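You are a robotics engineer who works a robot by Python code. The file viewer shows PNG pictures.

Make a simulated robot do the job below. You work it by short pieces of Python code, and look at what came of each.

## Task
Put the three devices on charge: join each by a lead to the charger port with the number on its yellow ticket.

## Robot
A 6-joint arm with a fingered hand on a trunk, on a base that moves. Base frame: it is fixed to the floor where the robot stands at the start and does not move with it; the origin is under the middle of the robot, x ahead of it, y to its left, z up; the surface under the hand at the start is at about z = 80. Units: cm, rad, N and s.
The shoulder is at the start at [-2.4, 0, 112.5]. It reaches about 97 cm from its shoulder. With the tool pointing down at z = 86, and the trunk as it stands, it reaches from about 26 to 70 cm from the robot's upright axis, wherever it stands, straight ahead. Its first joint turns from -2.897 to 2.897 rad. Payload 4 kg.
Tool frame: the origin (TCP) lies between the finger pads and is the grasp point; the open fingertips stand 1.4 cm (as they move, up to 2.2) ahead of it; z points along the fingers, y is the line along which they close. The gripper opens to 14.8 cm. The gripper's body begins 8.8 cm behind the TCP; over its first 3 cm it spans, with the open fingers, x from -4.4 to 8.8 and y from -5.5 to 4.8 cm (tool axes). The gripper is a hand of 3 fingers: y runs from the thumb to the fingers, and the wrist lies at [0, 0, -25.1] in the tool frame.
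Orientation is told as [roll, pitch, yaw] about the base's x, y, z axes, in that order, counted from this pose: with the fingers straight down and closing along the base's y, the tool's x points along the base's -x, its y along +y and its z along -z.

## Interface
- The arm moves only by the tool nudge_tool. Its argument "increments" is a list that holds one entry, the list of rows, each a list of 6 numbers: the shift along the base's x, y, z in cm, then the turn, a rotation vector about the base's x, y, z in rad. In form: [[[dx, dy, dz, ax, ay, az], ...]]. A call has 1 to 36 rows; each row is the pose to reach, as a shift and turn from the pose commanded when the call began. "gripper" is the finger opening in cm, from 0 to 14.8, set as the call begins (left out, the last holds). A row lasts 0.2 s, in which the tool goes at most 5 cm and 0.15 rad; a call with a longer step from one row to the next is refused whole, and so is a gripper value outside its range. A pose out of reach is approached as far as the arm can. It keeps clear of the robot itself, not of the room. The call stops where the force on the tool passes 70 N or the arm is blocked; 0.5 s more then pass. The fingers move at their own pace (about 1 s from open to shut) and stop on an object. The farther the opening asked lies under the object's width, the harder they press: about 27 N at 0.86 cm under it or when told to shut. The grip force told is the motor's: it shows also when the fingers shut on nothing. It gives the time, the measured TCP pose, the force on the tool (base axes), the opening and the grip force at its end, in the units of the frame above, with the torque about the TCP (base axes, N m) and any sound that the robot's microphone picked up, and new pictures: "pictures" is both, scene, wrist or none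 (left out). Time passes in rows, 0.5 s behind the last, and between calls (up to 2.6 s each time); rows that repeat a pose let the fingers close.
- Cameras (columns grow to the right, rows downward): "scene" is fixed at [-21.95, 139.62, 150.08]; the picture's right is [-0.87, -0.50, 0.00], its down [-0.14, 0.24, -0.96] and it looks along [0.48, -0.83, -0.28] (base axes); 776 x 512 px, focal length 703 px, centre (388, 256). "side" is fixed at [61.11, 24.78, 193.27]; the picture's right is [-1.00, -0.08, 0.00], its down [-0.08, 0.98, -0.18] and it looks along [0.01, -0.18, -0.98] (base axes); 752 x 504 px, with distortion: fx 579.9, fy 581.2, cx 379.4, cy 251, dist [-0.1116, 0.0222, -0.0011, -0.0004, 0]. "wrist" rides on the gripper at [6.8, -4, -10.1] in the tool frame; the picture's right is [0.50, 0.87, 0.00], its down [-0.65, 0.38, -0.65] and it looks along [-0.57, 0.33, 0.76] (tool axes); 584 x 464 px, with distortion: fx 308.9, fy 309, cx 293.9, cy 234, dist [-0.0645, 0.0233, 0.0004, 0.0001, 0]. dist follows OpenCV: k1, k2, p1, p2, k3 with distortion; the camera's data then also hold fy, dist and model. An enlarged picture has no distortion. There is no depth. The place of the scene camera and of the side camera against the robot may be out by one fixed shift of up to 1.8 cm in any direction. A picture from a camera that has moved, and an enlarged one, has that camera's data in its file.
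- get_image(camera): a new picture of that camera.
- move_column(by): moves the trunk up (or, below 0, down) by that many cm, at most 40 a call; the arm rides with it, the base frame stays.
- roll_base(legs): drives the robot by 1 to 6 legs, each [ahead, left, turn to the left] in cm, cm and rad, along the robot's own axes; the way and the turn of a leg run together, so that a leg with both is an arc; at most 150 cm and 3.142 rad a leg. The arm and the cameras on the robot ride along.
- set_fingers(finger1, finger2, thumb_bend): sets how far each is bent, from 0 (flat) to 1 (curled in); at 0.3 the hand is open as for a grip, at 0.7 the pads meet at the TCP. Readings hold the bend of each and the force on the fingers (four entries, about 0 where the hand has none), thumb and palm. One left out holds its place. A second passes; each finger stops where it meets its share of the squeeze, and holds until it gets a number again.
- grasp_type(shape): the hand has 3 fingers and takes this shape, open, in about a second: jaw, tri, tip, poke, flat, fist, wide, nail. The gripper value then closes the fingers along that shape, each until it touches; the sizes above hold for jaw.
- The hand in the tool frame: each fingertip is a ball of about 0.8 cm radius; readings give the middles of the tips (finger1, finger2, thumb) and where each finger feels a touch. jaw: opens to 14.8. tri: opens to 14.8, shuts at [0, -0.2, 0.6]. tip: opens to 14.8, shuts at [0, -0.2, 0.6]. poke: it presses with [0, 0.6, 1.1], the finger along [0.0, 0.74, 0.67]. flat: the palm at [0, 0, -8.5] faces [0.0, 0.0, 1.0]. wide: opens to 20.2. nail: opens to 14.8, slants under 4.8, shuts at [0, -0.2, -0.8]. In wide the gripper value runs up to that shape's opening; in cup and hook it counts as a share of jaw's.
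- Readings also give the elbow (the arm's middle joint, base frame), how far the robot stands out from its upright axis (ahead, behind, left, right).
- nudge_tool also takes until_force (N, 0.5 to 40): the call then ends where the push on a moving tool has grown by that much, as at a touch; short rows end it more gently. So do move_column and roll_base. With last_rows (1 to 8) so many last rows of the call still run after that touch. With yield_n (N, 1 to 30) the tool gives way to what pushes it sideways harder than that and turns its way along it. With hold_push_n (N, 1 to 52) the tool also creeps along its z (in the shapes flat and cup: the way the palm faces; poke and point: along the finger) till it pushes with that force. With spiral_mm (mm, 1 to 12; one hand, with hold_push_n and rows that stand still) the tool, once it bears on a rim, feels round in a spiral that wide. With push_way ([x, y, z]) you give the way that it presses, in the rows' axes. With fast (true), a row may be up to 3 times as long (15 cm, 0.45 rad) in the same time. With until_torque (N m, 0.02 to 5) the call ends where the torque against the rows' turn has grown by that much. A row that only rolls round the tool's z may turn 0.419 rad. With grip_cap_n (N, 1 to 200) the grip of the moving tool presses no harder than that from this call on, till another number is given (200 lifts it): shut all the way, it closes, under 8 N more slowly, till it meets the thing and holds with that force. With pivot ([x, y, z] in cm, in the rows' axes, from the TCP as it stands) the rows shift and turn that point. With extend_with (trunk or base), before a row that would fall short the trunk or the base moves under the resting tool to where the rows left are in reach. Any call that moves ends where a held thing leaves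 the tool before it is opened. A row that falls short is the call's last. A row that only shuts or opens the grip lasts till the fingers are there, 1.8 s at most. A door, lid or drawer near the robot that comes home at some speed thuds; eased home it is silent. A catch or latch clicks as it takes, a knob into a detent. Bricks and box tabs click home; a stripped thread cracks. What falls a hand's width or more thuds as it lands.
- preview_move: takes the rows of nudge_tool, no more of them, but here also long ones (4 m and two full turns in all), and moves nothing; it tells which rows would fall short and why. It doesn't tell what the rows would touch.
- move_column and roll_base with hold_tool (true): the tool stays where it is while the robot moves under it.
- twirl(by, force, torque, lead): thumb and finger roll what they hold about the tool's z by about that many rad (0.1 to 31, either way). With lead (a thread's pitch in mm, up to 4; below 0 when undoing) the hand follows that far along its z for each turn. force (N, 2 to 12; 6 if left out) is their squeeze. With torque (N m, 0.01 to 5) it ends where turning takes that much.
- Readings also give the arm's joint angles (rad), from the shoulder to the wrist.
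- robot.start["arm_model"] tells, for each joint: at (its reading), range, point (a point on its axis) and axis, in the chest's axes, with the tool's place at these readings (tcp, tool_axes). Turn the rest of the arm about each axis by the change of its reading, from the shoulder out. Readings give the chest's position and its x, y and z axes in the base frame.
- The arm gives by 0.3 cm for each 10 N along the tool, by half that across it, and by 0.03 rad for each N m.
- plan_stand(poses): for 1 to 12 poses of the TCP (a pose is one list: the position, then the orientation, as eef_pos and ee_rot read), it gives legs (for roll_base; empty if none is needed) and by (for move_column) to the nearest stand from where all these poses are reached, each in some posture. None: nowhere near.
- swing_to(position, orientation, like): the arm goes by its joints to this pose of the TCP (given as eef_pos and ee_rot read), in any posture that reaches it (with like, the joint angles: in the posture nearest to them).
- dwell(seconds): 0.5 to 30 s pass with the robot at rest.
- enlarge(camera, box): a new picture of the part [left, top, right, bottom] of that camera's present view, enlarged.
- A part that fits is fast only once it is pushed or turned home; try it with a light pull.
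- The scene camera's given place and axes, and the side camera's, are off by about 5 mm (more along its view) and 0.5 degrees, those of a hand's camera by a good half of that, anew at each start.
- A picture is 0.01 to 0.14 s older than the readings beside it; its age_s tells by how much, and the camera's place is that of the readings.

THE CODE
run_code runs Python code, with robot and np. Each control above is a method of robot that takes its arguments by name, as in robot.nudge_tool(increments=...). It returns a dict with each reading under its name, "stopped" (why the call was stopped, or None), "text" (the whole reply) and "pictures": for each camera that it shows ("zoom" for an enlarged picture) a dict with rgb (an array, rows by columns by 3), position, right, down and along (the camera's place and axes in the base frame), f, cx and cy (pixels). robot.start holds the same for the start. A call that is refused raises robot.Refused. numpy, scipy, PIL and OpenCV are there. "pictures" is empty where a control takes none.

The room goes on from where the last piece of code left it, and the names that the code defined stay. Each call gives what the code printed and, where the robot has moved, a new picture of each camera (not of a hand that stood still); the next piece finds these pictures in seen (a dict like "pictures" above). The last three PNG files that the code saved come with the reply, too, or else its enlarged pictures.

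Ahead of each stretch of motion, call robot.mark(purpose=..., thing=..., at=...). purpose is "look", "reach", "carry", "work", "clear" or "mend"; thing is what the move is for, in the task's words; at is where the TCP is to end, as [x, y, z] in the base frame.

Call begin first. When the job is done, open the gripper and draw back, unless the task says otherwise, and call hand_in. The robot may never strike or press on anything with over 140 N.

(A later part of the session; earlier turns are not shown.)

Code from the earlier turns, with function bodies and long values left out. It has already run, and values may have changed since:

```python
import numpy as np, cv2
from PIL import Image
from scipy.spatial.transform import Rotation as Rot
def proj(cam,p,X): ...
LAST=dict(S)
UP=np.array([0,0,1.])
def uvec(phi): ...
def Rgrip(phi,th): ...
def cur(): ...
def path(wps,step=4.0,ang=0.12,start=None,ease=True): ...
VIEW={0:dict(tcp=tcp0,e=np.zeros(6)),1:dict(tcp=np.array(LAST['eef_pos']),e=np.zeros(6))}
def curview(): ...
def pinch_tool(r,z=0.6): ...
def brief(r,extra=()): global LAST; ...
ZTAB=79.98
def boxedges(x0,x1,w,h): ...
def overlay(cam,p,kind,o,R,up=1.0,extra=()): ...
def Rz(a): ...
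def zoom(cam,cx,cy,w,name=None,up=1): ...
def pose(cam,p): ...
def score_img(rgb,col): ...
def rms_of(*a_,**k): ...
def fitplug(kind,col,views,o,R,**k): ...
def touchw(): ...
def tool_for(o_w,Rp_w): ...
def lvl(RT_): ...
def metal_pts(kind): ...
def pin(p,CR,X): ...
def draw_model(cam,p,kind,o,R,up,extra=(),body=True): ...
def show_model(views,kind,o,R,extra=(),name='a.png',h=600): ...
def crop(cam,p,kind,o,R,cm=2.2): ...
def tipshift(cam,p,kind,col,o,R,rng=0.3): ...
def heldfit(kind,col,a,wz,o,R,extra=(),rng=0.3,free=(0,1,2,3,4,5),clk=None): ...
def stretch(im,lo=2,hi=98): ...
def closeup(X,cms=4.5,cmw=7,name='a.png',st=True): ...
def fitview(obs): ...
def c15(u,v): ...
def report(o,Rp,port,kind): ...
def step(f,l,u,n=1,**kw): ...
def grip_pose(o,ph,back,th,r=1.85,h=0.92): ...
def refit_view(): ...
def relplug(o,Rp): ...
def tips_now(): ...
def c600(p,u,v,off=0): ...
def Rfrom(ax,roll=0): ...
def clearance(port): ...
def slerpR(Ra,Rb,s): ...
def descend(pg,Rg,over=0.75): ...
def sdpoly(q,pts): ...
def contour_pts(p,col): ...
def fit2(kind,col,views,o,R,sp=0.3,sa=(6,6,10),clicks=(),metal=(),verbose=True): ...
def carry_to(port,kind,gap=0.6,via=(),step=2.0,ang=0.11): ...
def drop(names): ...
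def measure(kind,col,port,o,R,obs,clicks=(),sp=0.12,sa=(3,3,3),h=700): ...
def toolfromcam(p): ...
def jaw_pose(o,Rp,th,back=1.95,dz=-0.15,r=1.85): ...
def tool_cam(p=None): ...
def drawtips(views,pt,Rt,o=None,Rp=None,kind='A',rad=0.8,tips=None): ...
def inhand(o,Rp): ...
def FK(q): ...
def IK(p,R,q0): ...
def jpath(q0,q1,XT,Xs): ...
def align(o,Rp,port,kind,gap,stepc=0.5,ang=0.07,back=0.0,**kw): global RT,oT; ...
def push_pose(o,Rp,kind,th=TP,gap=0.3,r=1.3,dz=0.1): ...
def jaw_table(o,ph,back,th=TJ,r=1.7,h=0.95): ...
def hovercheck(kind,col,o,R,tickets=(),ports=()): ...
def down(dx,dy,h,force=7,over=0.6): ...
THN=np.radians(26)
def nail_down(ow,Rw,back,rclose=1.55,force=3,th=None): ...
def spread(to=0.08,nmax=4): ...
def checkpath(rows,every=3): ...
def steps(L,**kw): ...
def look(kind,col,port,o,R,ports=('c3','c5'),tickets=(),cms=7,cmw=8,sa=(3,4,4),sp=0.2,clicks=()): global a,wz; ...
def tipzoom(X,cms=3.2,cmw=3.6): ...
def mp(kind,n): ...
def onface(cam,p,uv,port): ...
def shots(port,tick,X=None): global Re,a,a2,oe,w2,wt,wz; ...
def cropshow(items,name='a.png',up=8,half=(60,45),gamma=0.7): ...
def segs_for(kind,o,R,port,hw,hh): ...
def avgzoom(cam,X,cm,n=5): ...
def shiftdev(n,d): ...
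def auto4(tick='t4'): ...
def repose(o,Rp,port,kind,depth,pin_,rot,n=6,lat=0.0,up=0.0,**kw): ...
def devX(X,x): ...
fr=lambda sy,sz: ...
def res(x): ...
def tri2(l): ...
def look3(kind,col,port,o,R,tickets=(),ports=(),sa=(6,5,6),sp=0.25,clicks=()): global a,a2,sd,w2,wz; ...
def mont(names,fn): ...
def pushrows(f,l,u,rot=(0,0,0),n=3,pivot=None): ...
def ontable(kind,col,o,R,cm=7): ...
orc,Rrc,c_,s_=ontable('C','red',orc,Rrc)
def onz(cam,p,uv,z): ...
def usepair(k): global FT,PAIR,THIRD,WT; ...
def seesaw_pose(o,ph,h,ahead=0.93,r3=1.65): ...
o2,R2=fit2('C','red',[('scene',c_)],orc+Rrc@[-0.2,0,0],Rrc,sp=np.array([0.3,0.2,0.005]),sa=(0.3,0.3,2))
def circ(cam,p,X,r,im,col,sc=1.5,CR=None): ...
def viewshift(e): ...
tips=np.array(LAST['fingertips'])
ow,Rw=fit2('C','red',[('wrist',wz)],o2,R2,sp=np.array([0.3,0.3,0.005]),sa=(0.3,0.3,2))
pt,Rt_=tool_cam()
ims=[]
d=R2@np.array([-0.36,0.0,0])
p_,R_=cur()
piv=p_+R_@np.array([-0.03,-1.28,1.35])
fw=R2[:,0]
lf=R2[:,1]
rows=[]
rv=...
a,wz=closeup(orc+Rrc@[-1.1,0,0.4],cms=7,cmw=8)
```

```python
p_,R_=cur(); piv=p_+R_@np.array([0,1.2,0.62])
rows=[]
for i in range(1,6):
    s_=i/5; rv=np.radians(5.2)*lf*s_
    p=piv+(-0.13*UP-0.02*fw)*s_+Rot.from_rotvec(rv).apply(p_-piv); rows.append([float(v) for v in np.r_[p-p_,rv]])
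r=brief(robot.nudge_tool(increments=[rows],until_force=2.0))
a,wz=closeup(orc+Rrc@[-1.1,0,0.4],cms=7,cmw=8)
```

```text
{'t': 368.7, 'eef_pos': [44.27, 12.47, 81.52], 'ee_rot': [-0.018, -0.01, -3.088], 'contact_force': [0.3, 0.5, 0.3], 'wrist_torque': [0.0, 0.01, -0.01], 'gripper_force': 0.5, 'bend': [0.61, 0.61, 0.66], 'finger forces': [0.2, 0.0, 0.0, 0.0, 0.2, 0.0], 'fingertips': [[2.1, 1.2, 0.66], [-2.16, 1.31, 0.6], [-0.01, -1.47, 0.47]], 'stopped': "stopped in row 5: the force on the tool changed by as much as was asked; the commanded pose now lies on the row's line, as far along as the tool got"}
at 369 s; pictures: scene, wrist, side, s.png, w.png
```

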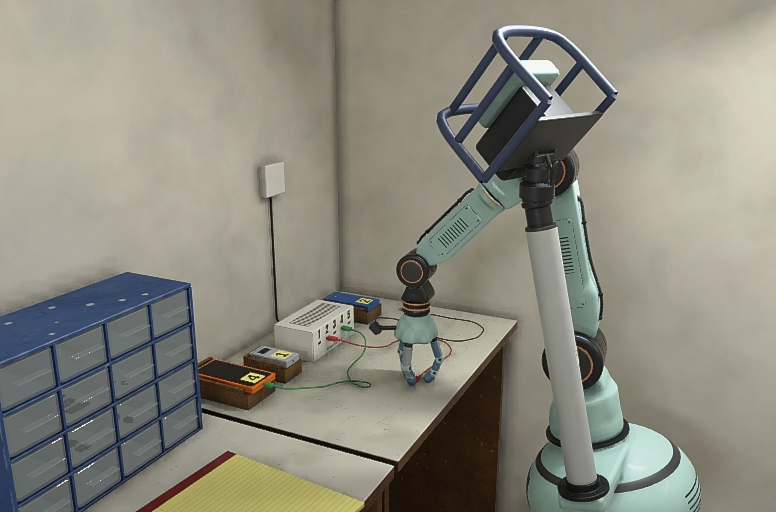

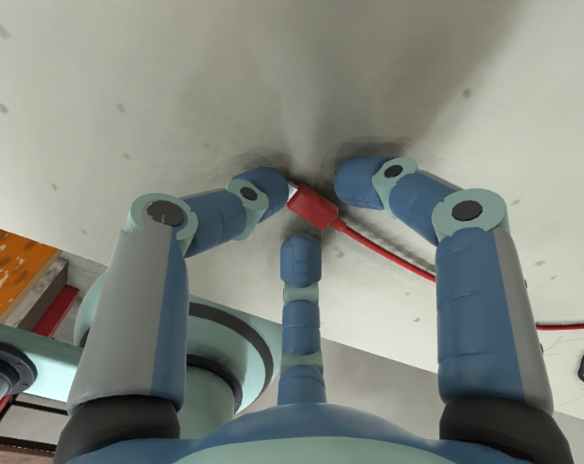

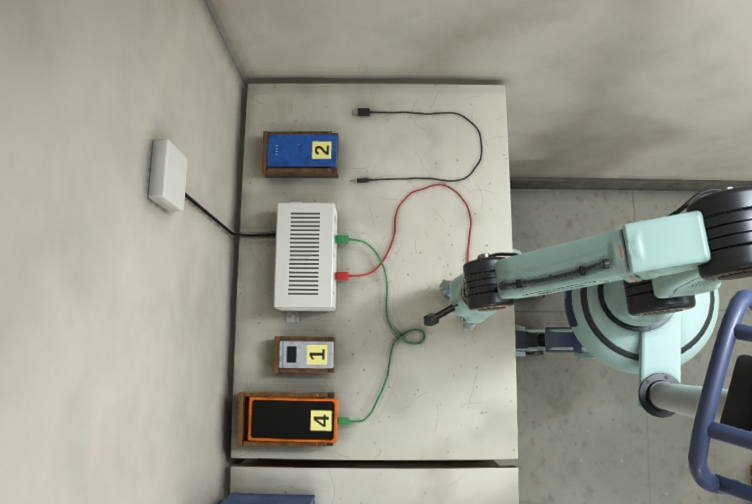

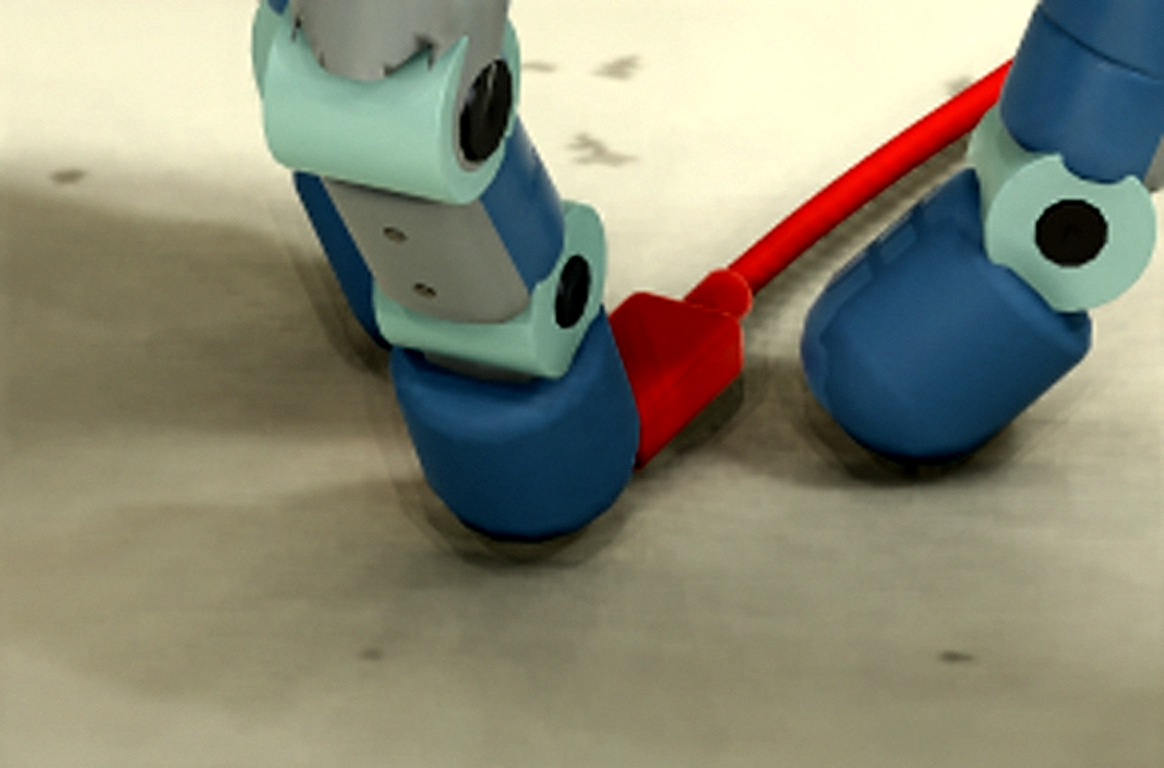

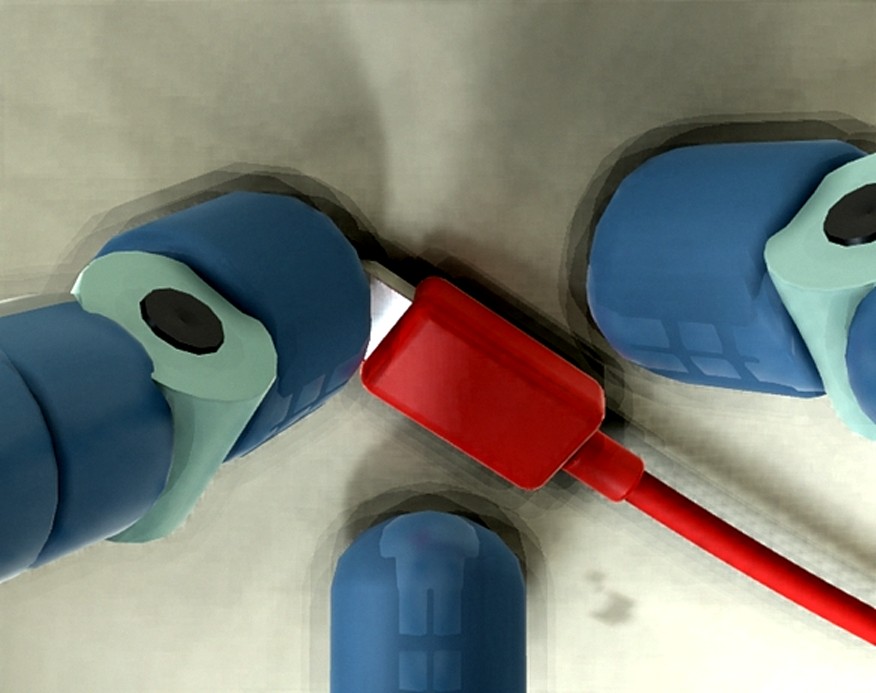

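```python
def nail_down(ow,Rw,back,rclose=1.55,force=3,th=None,h0=0.95):
    th=THN if th is None else th
    ph=Rot.from_matrix(Rw).as_euler('xyz')[2]
    p_,R_=tool_cam(); tips=np.array(LAST['fingertips'])[PAIR]; mid=tips.mean(0); r0=np.linalg.norm(tips[:,:2],axis=1).mean()
    Rg=Rgrip(ph,th); t=ow-(back+0.5*(r0-rclose)*np.cos(th))*uvec(ph); t[2]=ZTAB+h0
    pg=t-Rg@mid; h=p_[2]-pg[2]; print('shift',pg-p_)
    rows=path(([(pg+[0,0,1.0],Rg)] if h>1.2 else [])+[(pg+[0,0,0.45],Rg)],step=0.45,ang=0.05,start=(p_,R_),ease=False)
    last=np.array(rows[-1]); rows+=[[float(v) for v in last-[0,0,0.14*i,0,0,0]] for i in range(1,9)]
    return brief(robot.nudge_tool(increments=[rows],until_force=force))
TH2=np.radians(15)
p_,R_=cur(); ph=np.radians(91.5); Rg=Rgrip(ph,TH2)
oe=o2-0.25*uvec(ph)
t=oe-2.05*uvec(ph); t[2]=ZTAB+2.3
pg=t-Rg@pinch_tool(2.0,-0.8); print(pg-p_)
rows=path([(p_+[0,0,0.45],R_),((p_+pg)/2+[0,0,0.45],slerpR(R_,Rg,0.6)),(pg,Rg)],step=0.35,ang=0.05,start=(p_,R_),ease=False)
print(len(rows))
robot.mark(purpose='reach',thing='red lead, free plug',at=[float(v) for v in pg-[0,0,1.4]])
r=brief(robot.nudge_tool(increments=[rows],gripper=2.4),('shape',))
a,wz=closeup(oe+R2@[-1.0,0,0.4],cms=7,cmw=8)
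o3,R3=fit2('C','red',[('scene',a)],oe,R2,sp=np.array([0.3,0.2,0.005]),sa=(0.3,0.3,2))
ow,Rw=hovercheck('C','red',o3,R3)
show_model([('scene',a),('wrist',wz)],'C',ow,Rw,h=600)
```

```text
[ 0.075 -0.305  0.246]
7
{'t': 370.8, 'eef_pos': [44.34, 12.25, 81.81], 'ee_rot': [-0.264, 0.007, -3.12], 'contact_force': [0.2, 0.2, 0.2], 'wrist_torque': [0.03, 0.01, 0.0], 'gripper_force': 0.1, 'bend': [0.7, 0.7, 0.57], 'finger forces': [0.1, 0.1, 0.1, 0.0, 0.0, 0.0], 'fingertips': [[1.63, 0.97, -0.89], [-1.64, 0.85, -0.78], [-0.03, -1.99, -0.77]], 'shape': 'nail'}
plug o [44.285 12.986 80.37 ] rpy [-0.  -0.  89.1] sd [0.02 0.01 0.  ] [0.3 0.3 0.7] n,rms [(102, 0.006)] clk []
plug o [44.162 13.101 80.37 ] rpy [-0.  -0.  88.8] sd [0.02 0.01 0.01] [0.3 0.3 0.8] n,rms [(79, 0.009)] clk []
wrist-fixed diff [ 0.113  0.125 -0.   ]
tips [[-1.97, -1.88, 1.98], [-1.97, 1.4, 1.88], [0.84, -0.09, 2.62]]
hand rel [ -0.4 -15.1   2.6]
at 371 s; pictures: scene, wrist, side, s.png, w.png, a.png
```

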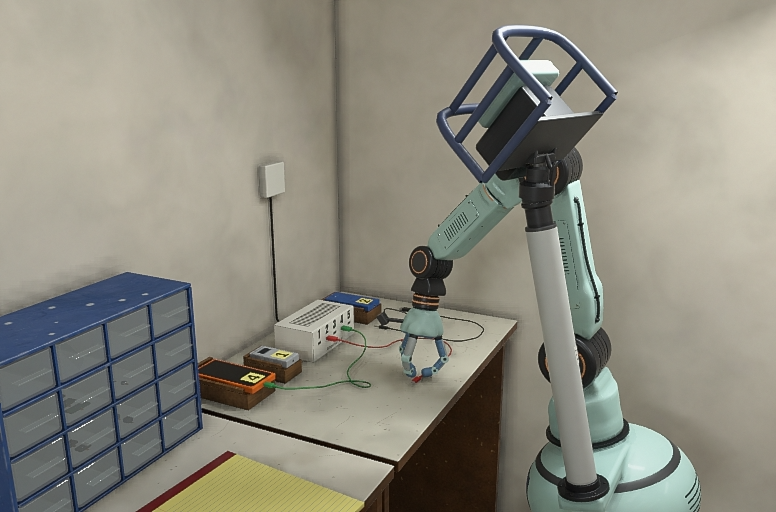

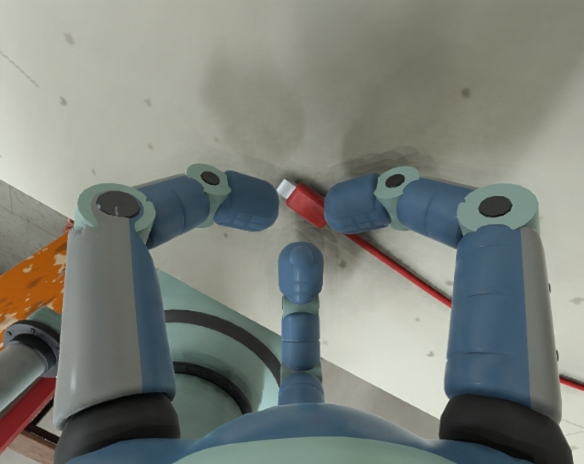

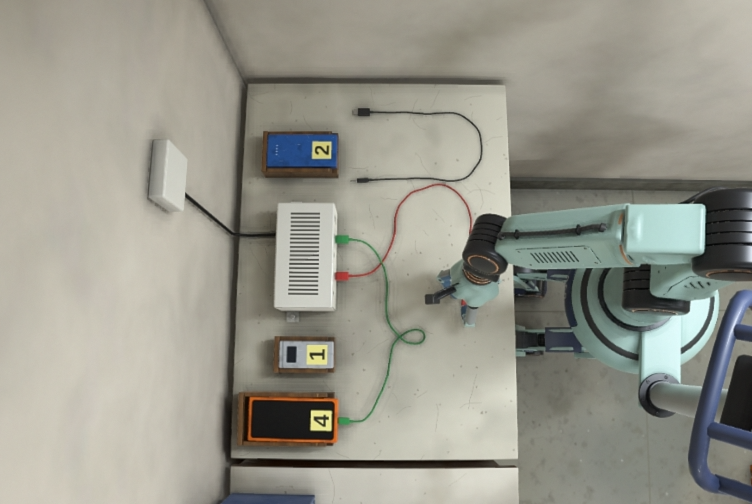

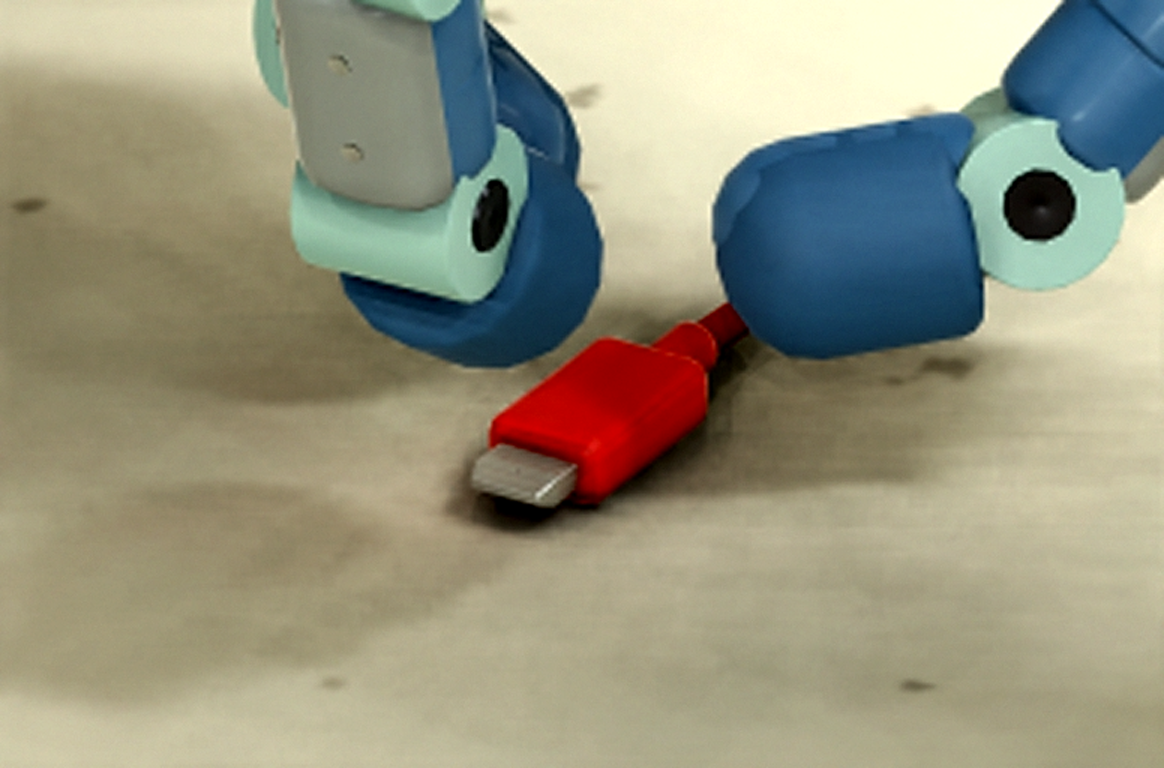

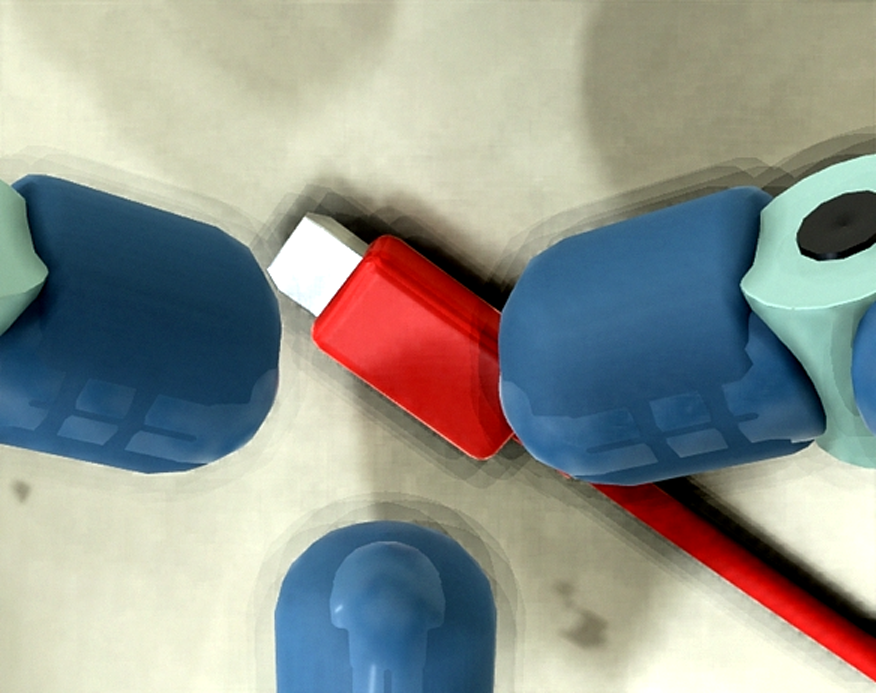

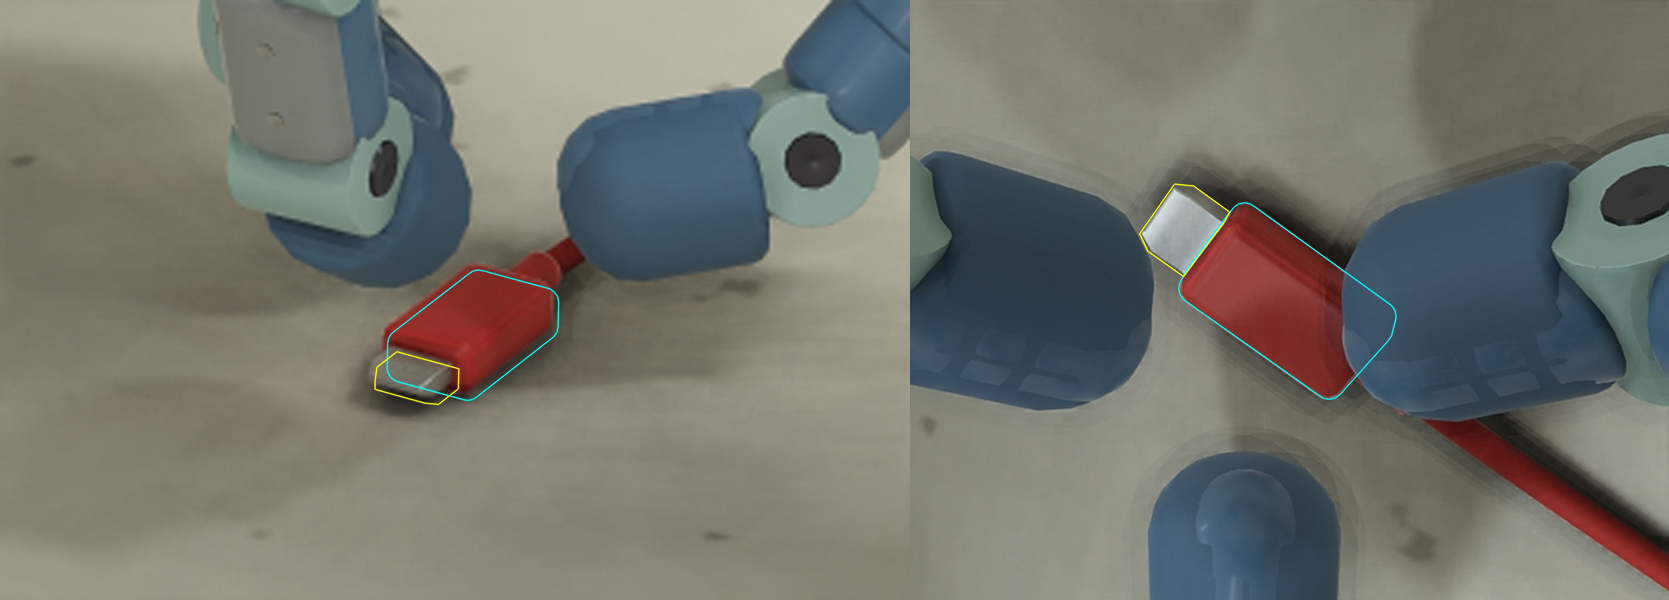

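```python
r=nail_down(ow,Rw,back=1.62,rclose=1.42,force=3,th=TH2,h0=0.9)
a,wz=closeup(o3+R3@[-1.0,0,0.4],cms=7,cmw=8)
ow,Rw=hovercheck('C','red',o3,R3)
```

```text
shift [-0.193  0.138 -1.42 ]
{'t': 373.1, 'eef_pos': [44.21, 12.37, 80.19], 'ee_rot': [-0.258, -0.001, 3.118], 'contact_force': [-0.7, 0.2, 1.8], 'wrist_torque': [-0.01, -0.03, -0.03], 'gripper_force': 0.1, 'bend': [0.69, 0.69, 0.57], 'finger forces': [0.8, 0.3, 0.1, 0.0, 0.0, 0.0], 'fingertips': [[1.74, 1.06, -0.83], [-1.64, 0.85, -0.78], [-0.03, -1.99, -0.77]], 'touch': [[1.85, 1.6, -0.1], None, None], 'stopped': "stopped in row 9: the force on the tool changed by as much as was asked; the commanded pose now lies on the row's line, as far along as the tool got"}
plug o [44.034 13.14  80.37 ] rpy [-0.  -0.  87.8] sd [0.02 0.02 0.01] [0.3 0.3 1.4] n,rms [(46, 0.008)] clk []
wrist-fixed diff [ 0.151  0.254 -0.   ]
tips [[-1.9, -1.88, 0.5], [-1.73, 1.5, 0.51], [1.04, -0.07, 1.22]]
touch [[-2.23, -1.99, -0.34]]
hand rel [  0.1 -14.8   0.8]
at 373 s; pictures: scene, wrist, side, s.png, w.png
```

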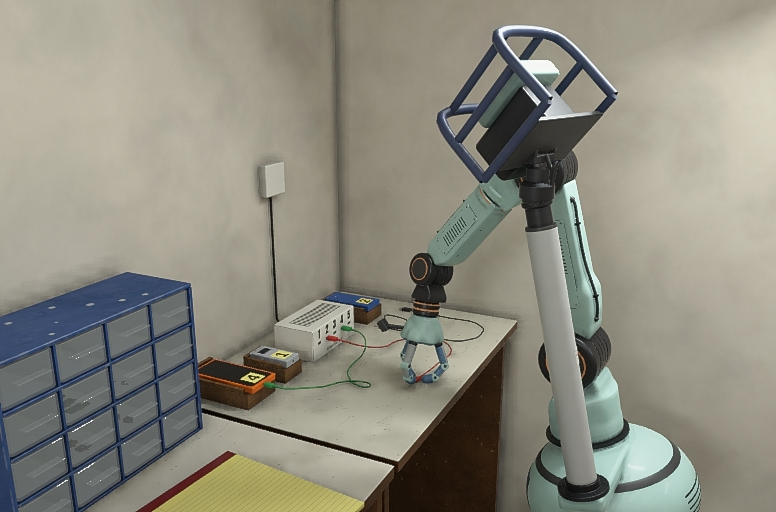

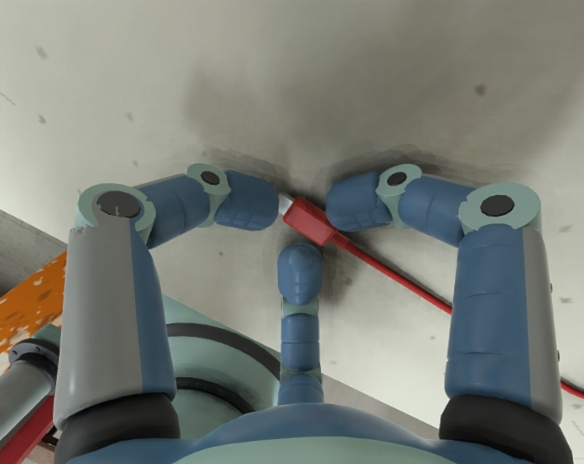

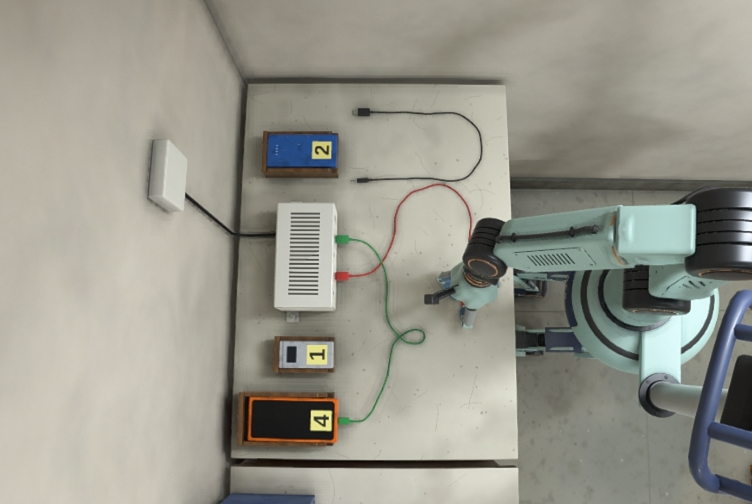

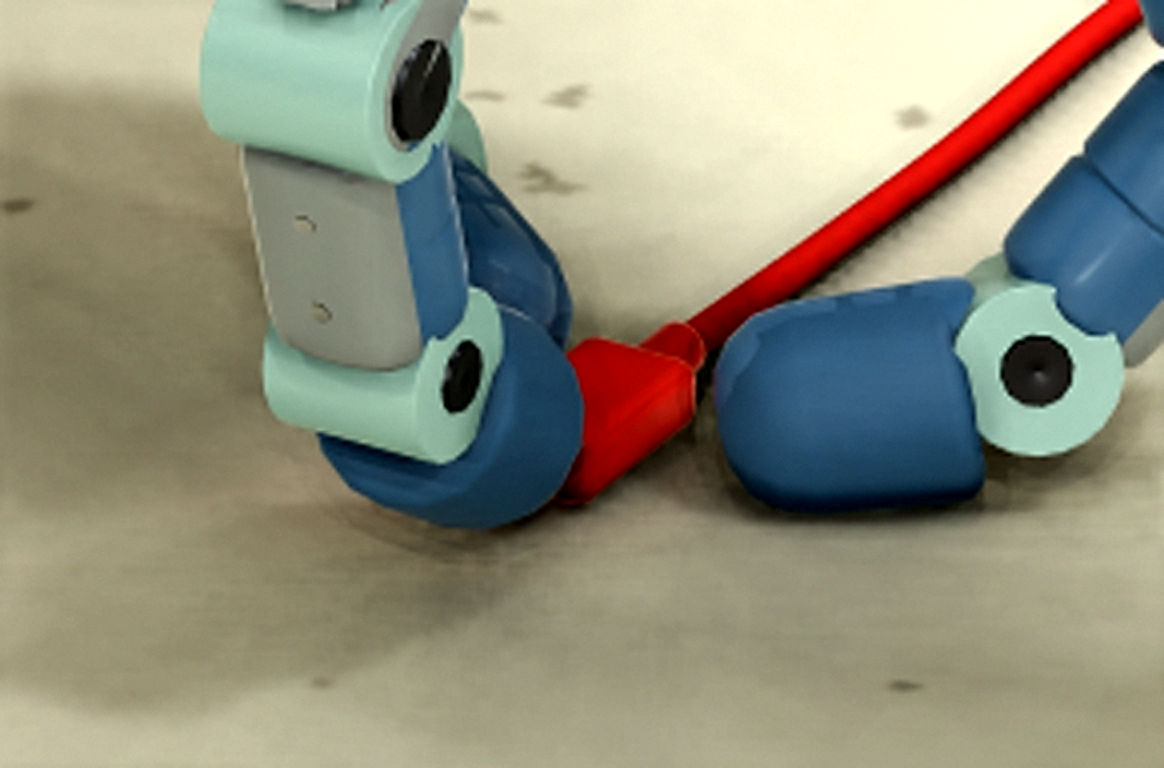

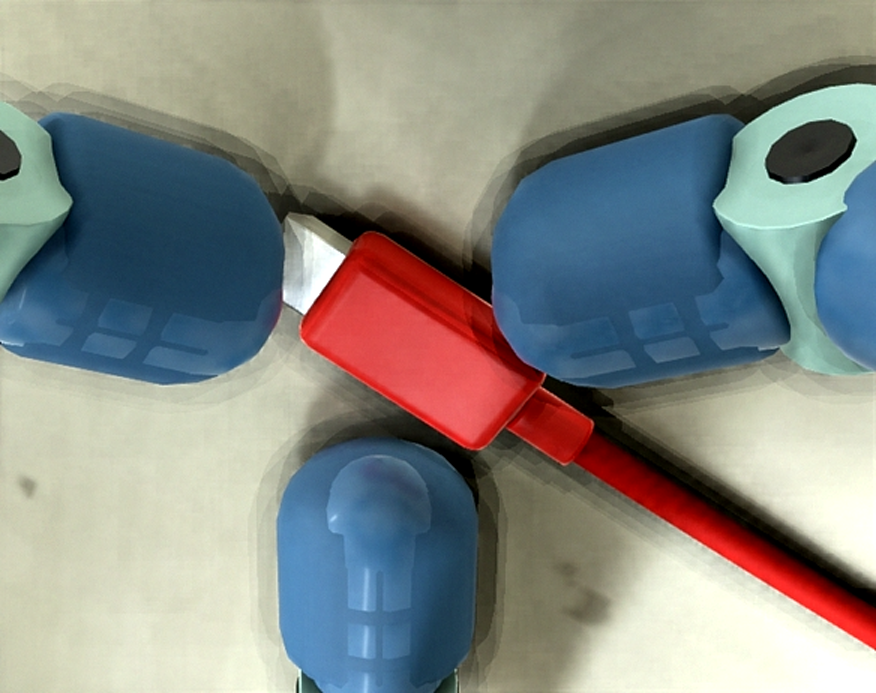

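```python
r=brief(robot.nudge_tool(increments=[[[0,0,0,0,0,0]]*2],gripper=0,grip_cap_n=7,hold_push_n=4,push_way=[0,0,-1]),('gripper_width',))
a,wz=closeup(o3+R3@[-1.0,0,0.4],cms=7,cmw=8)
o4,R4=fit2('C','red',[('scene',a),('wrist',wz)],(o3+ow)/2,R3,sp=0.25,sa=(6,6,5)); inhand(o4,R4)
show_model([('scene',a),('wrist',wz)],'C',o4,R4,h=600)
```

```text
{'t': 374.9, 'eef_pos': [44.24, 12.4, 80.21], 'ee_rot': [-0.258, 0.0, 3.118], 'contact_force': [-0.2, 0.0, 2.8], 'mean force': [-0.2, 0.27, 4.74], 'wrist_torque': [-0.03, 0.0, 0.02], 'gripper_force': 6.9, 'bend': [0.72, 0.72, 0.6], 'finger forces': [6.3, 6.0, 0.0, 0.0, 6.0, 0.1], 'fingertips': [[1.31, 0.76, -0.88], [-1.25, 0.64, -0.93], [0.01, -1.3, -0.86]], 'touch': [[0.74, 0.84, -0.18], [-0.71, 0.72, -0.14], [-0.12, -0.75, -0.22]], 'gripper_width': 1.35}
plug o [44.081 13.247 80.502] rpy [ 0.5  0.3 88.9] sd [0.06 0.03 0.03] [5.2 2.2 2.6] n,rms [(35, 0.004), (4, 0.01)] clk []
tips [[-1.86, -1.42, 0.4], [-1.75, 1.14, 0.46], [0.14, -0.12, 0.91]]
touch [[-1.76, -0.86, -0.3], [-1.62, 0.59, -0.32], [-0.23, 0.0, 0.15]]
hand rel [ -0.5 -15.   -0.1]
at 375 s; pictures: scene, wrist, side, s.png, w.png, a.png
```

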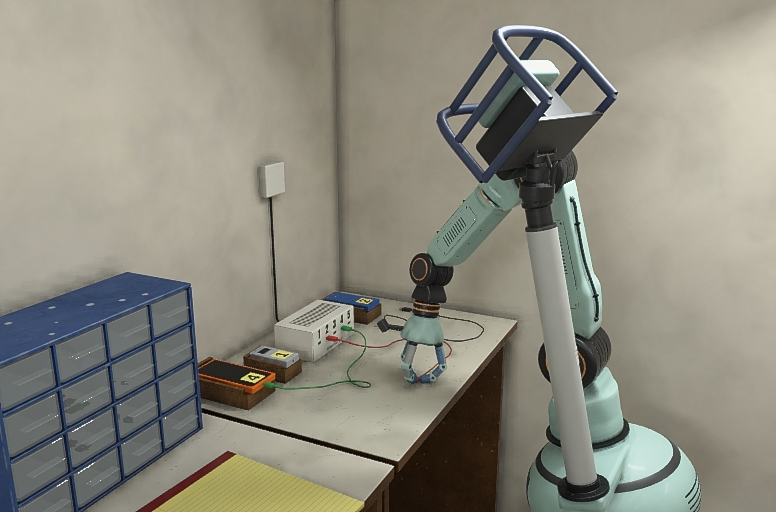

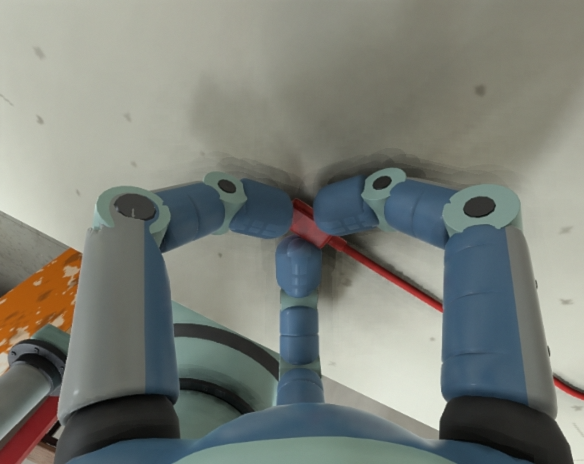

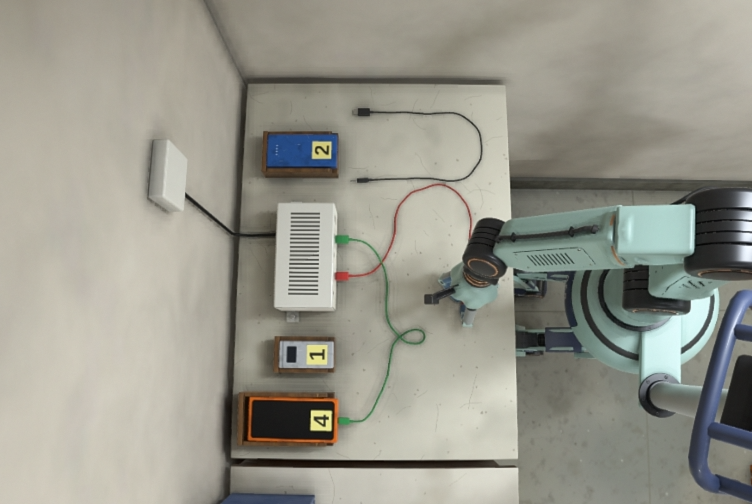

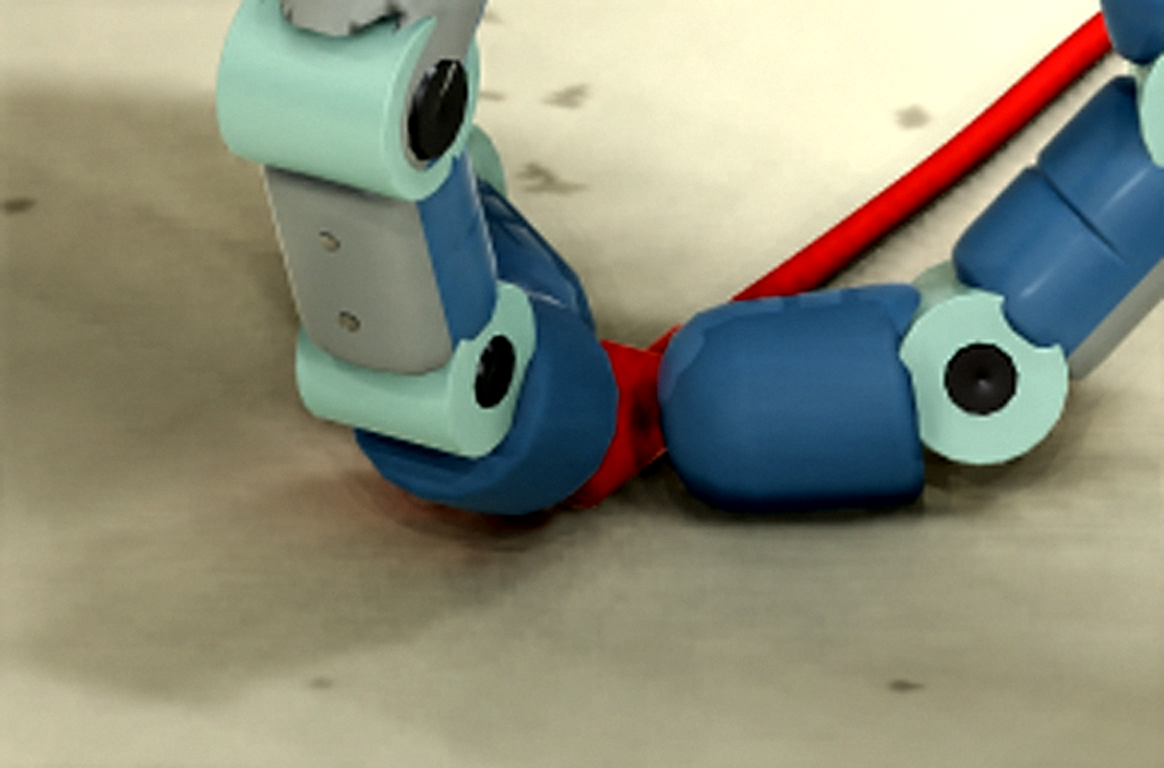

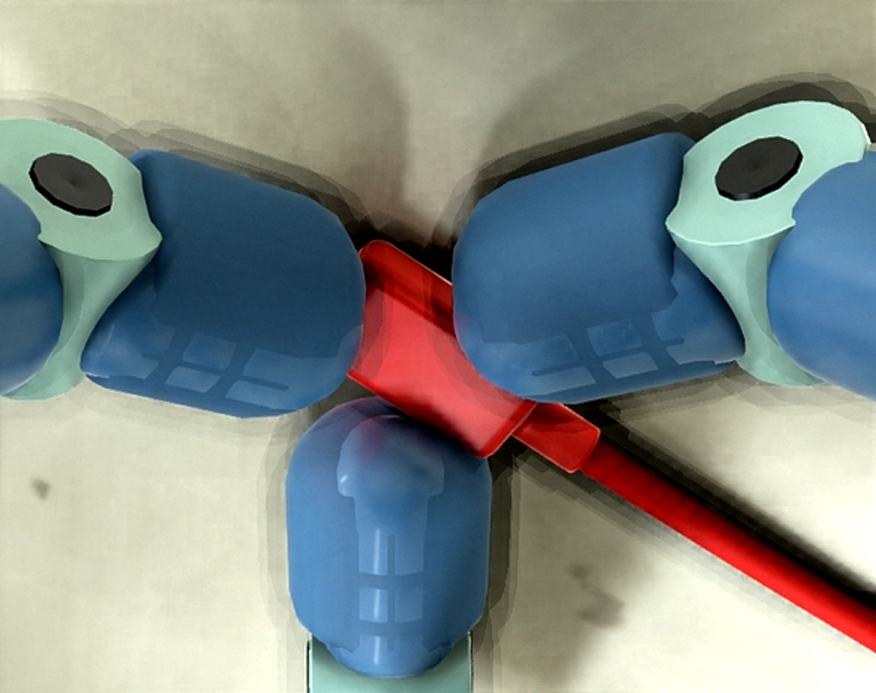

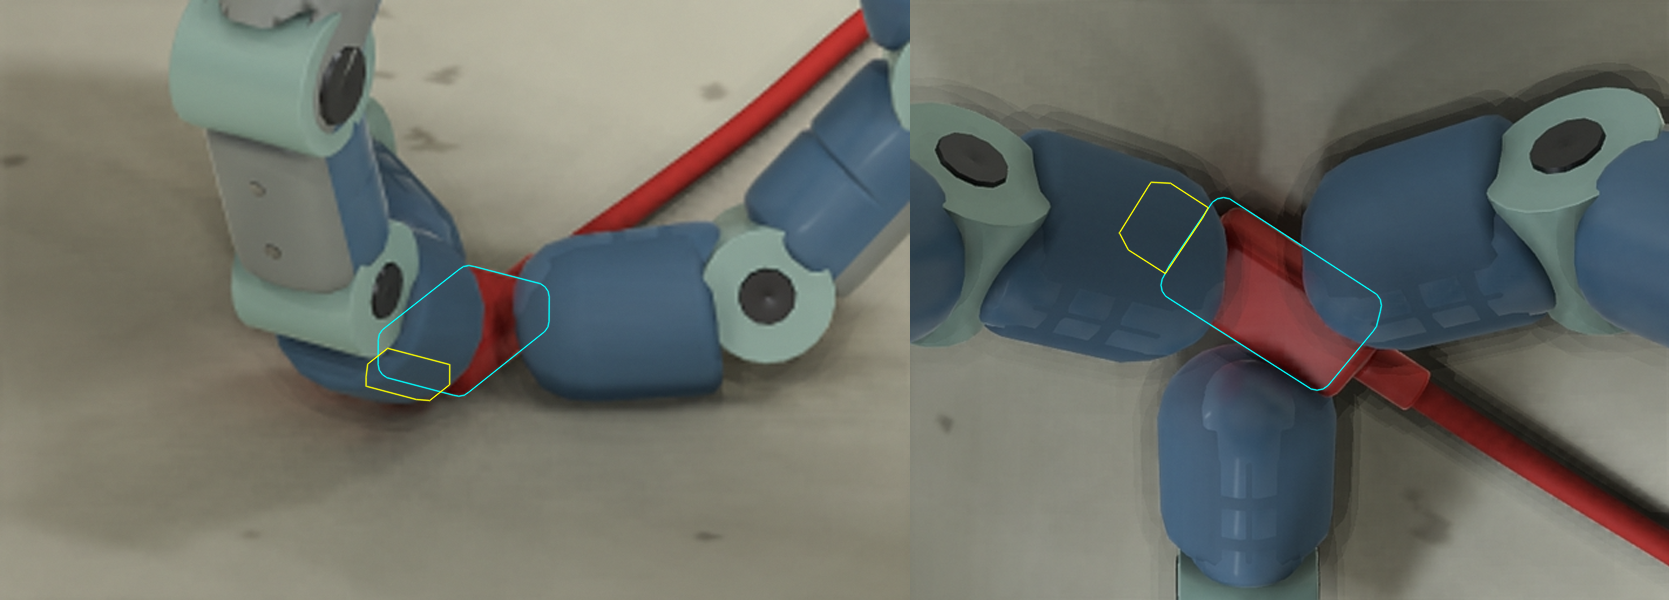

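```python
r=brief(robot.set_fingers(thumb_bend=0.2),('shape',))
a,wz=closeup(o3+R3@[-1.0,0,0.4],cms=7,cmw=8)
```

```text
{'t': 376.1, 'eef_pos': [44.24, 12.37, 80.18], 'ee_rot': [-0.258, -0.001, 3.118], 'contact_force': [-0.3, -0.9, 3.2], 'mean force': [-0.14, -0.71, 2.79], 'wrist_torque': [0.0, 0.0, -0.03], 'gripper_force': 3.6, 'bend': [0.72, 0.72, 0.4], 'finger forces': [4.1, 3.4, 0.0, 0.1, 0.0, 0.0], 'fingertips': [[1.29, 0.66, -0.86], [-1.25, 0.64, -0.93], [0.0, -3.62, 0.08]], 'touch': [[0.88, 0.79, -0.26], [-0.65, 0.73, -0.34], None], 'shape': 'fingers'}
at 376 s; pictures: scene, wrist, side, s.png, w.png
```

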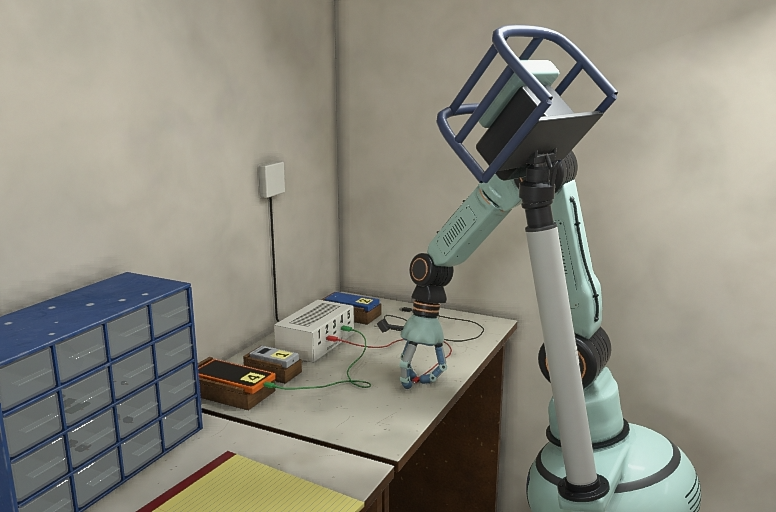

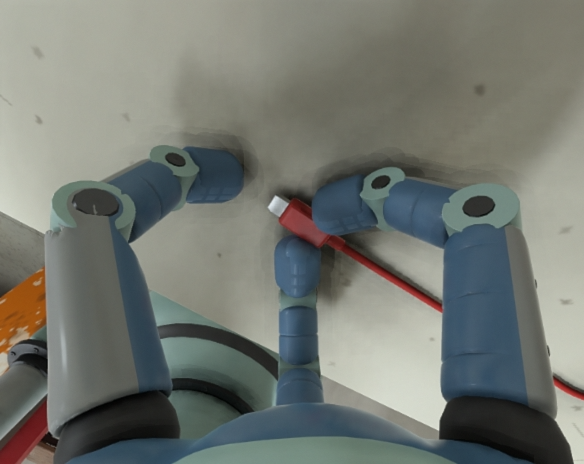

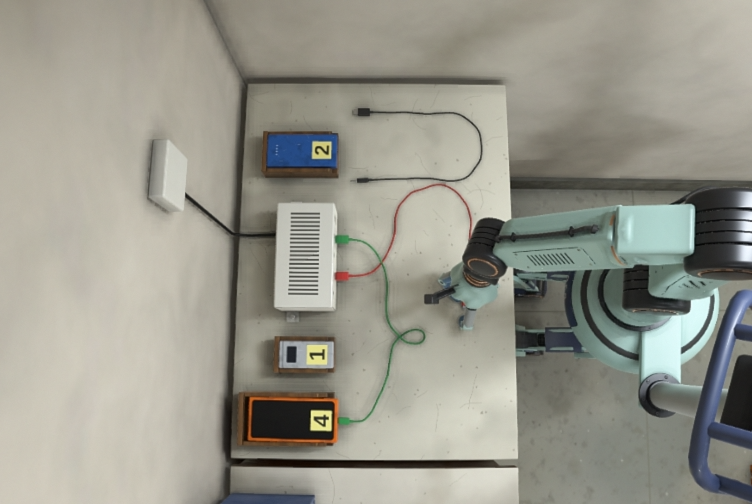

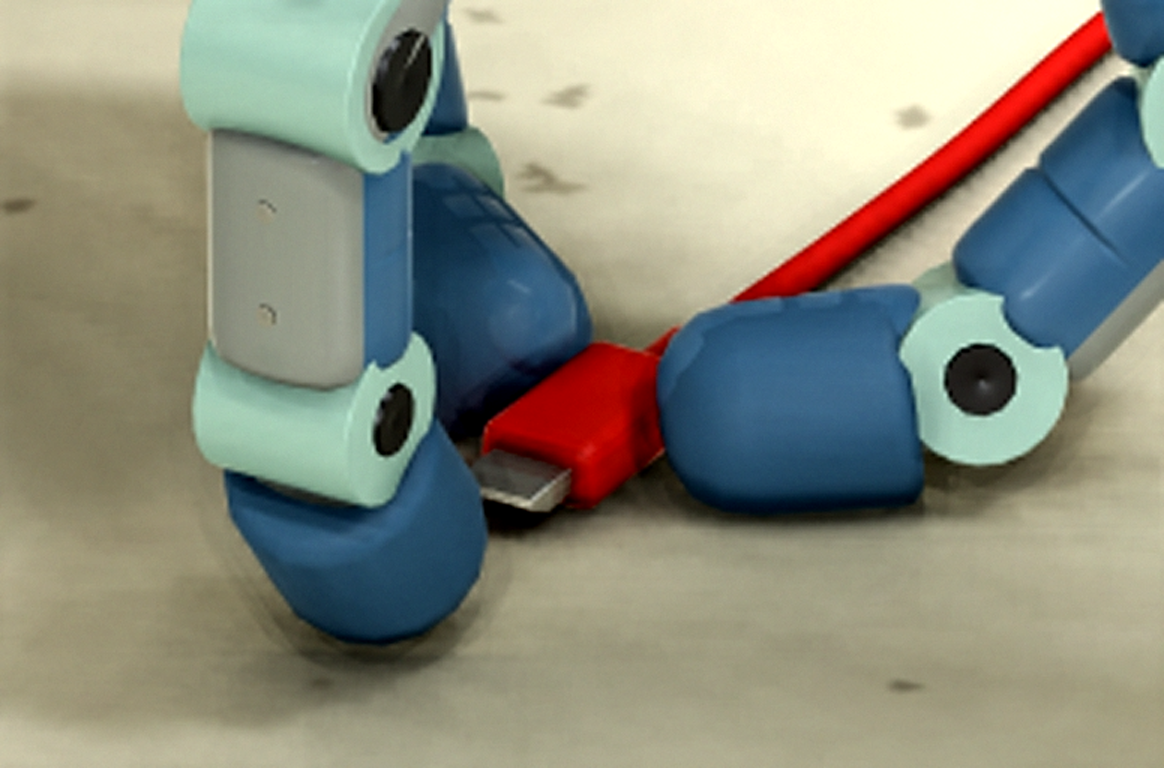

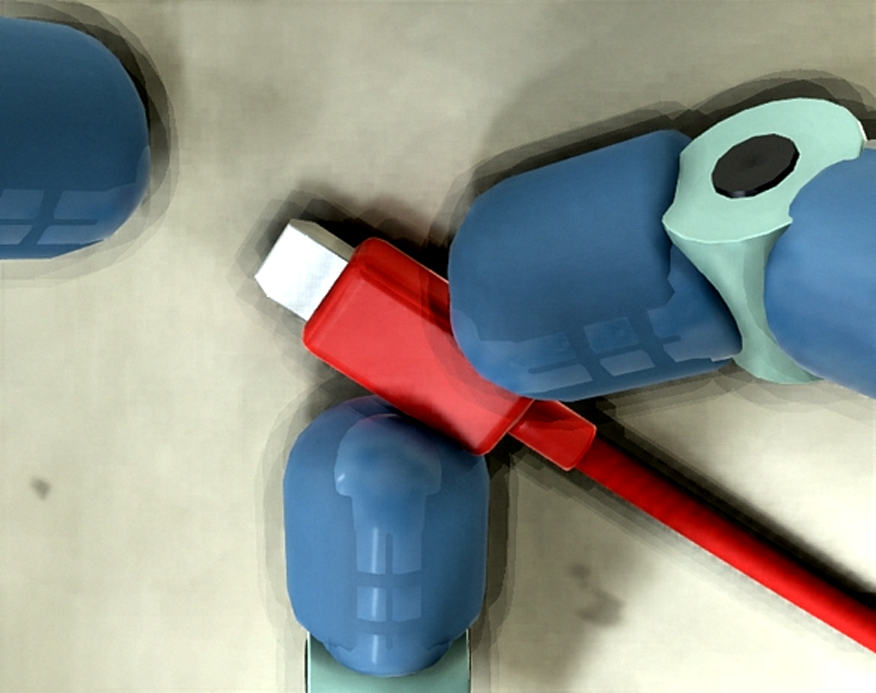

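```python
r=brief(robot.nudge_tool(increments=[[[0,0,0,0,0,0]]*2],grip_cap_n=200),('shape',))
a,wz=closeup(o3+R3@[-1.0,0,0.4],cms=7,cmw=8)
```

```text
{'t': 377.0, 'eef_pos': [44.24, 12.38, 80.18], 'ee_rot': [-0.258, -0.001, 3.118], 'contact_force': [-0.1, -1.2, 2.3], 'mean force': [0.06, -0.67, 1.99], 'wrist_torque': [-0.03, -0.06, -0.02], 'gripper_force': 3.4, 'bend': [0.72, 0.72, 0.31], 'finger forces': [4.1, 3.3, 0.0, 0.0, 0.0, 0.1], 'fingertips': [[1.29, 0.66, -0.86], [-1.25, 0.64, -0.93], [-0.06, -7.86, 0.39]], 'touch': [[0.78, 0.79, -0.28], [-0.78, 0.67, -0.32], None], 'shape': 'fingers'}
at 377 s; pictures: scene, wrist, side, s.png, w.png
```

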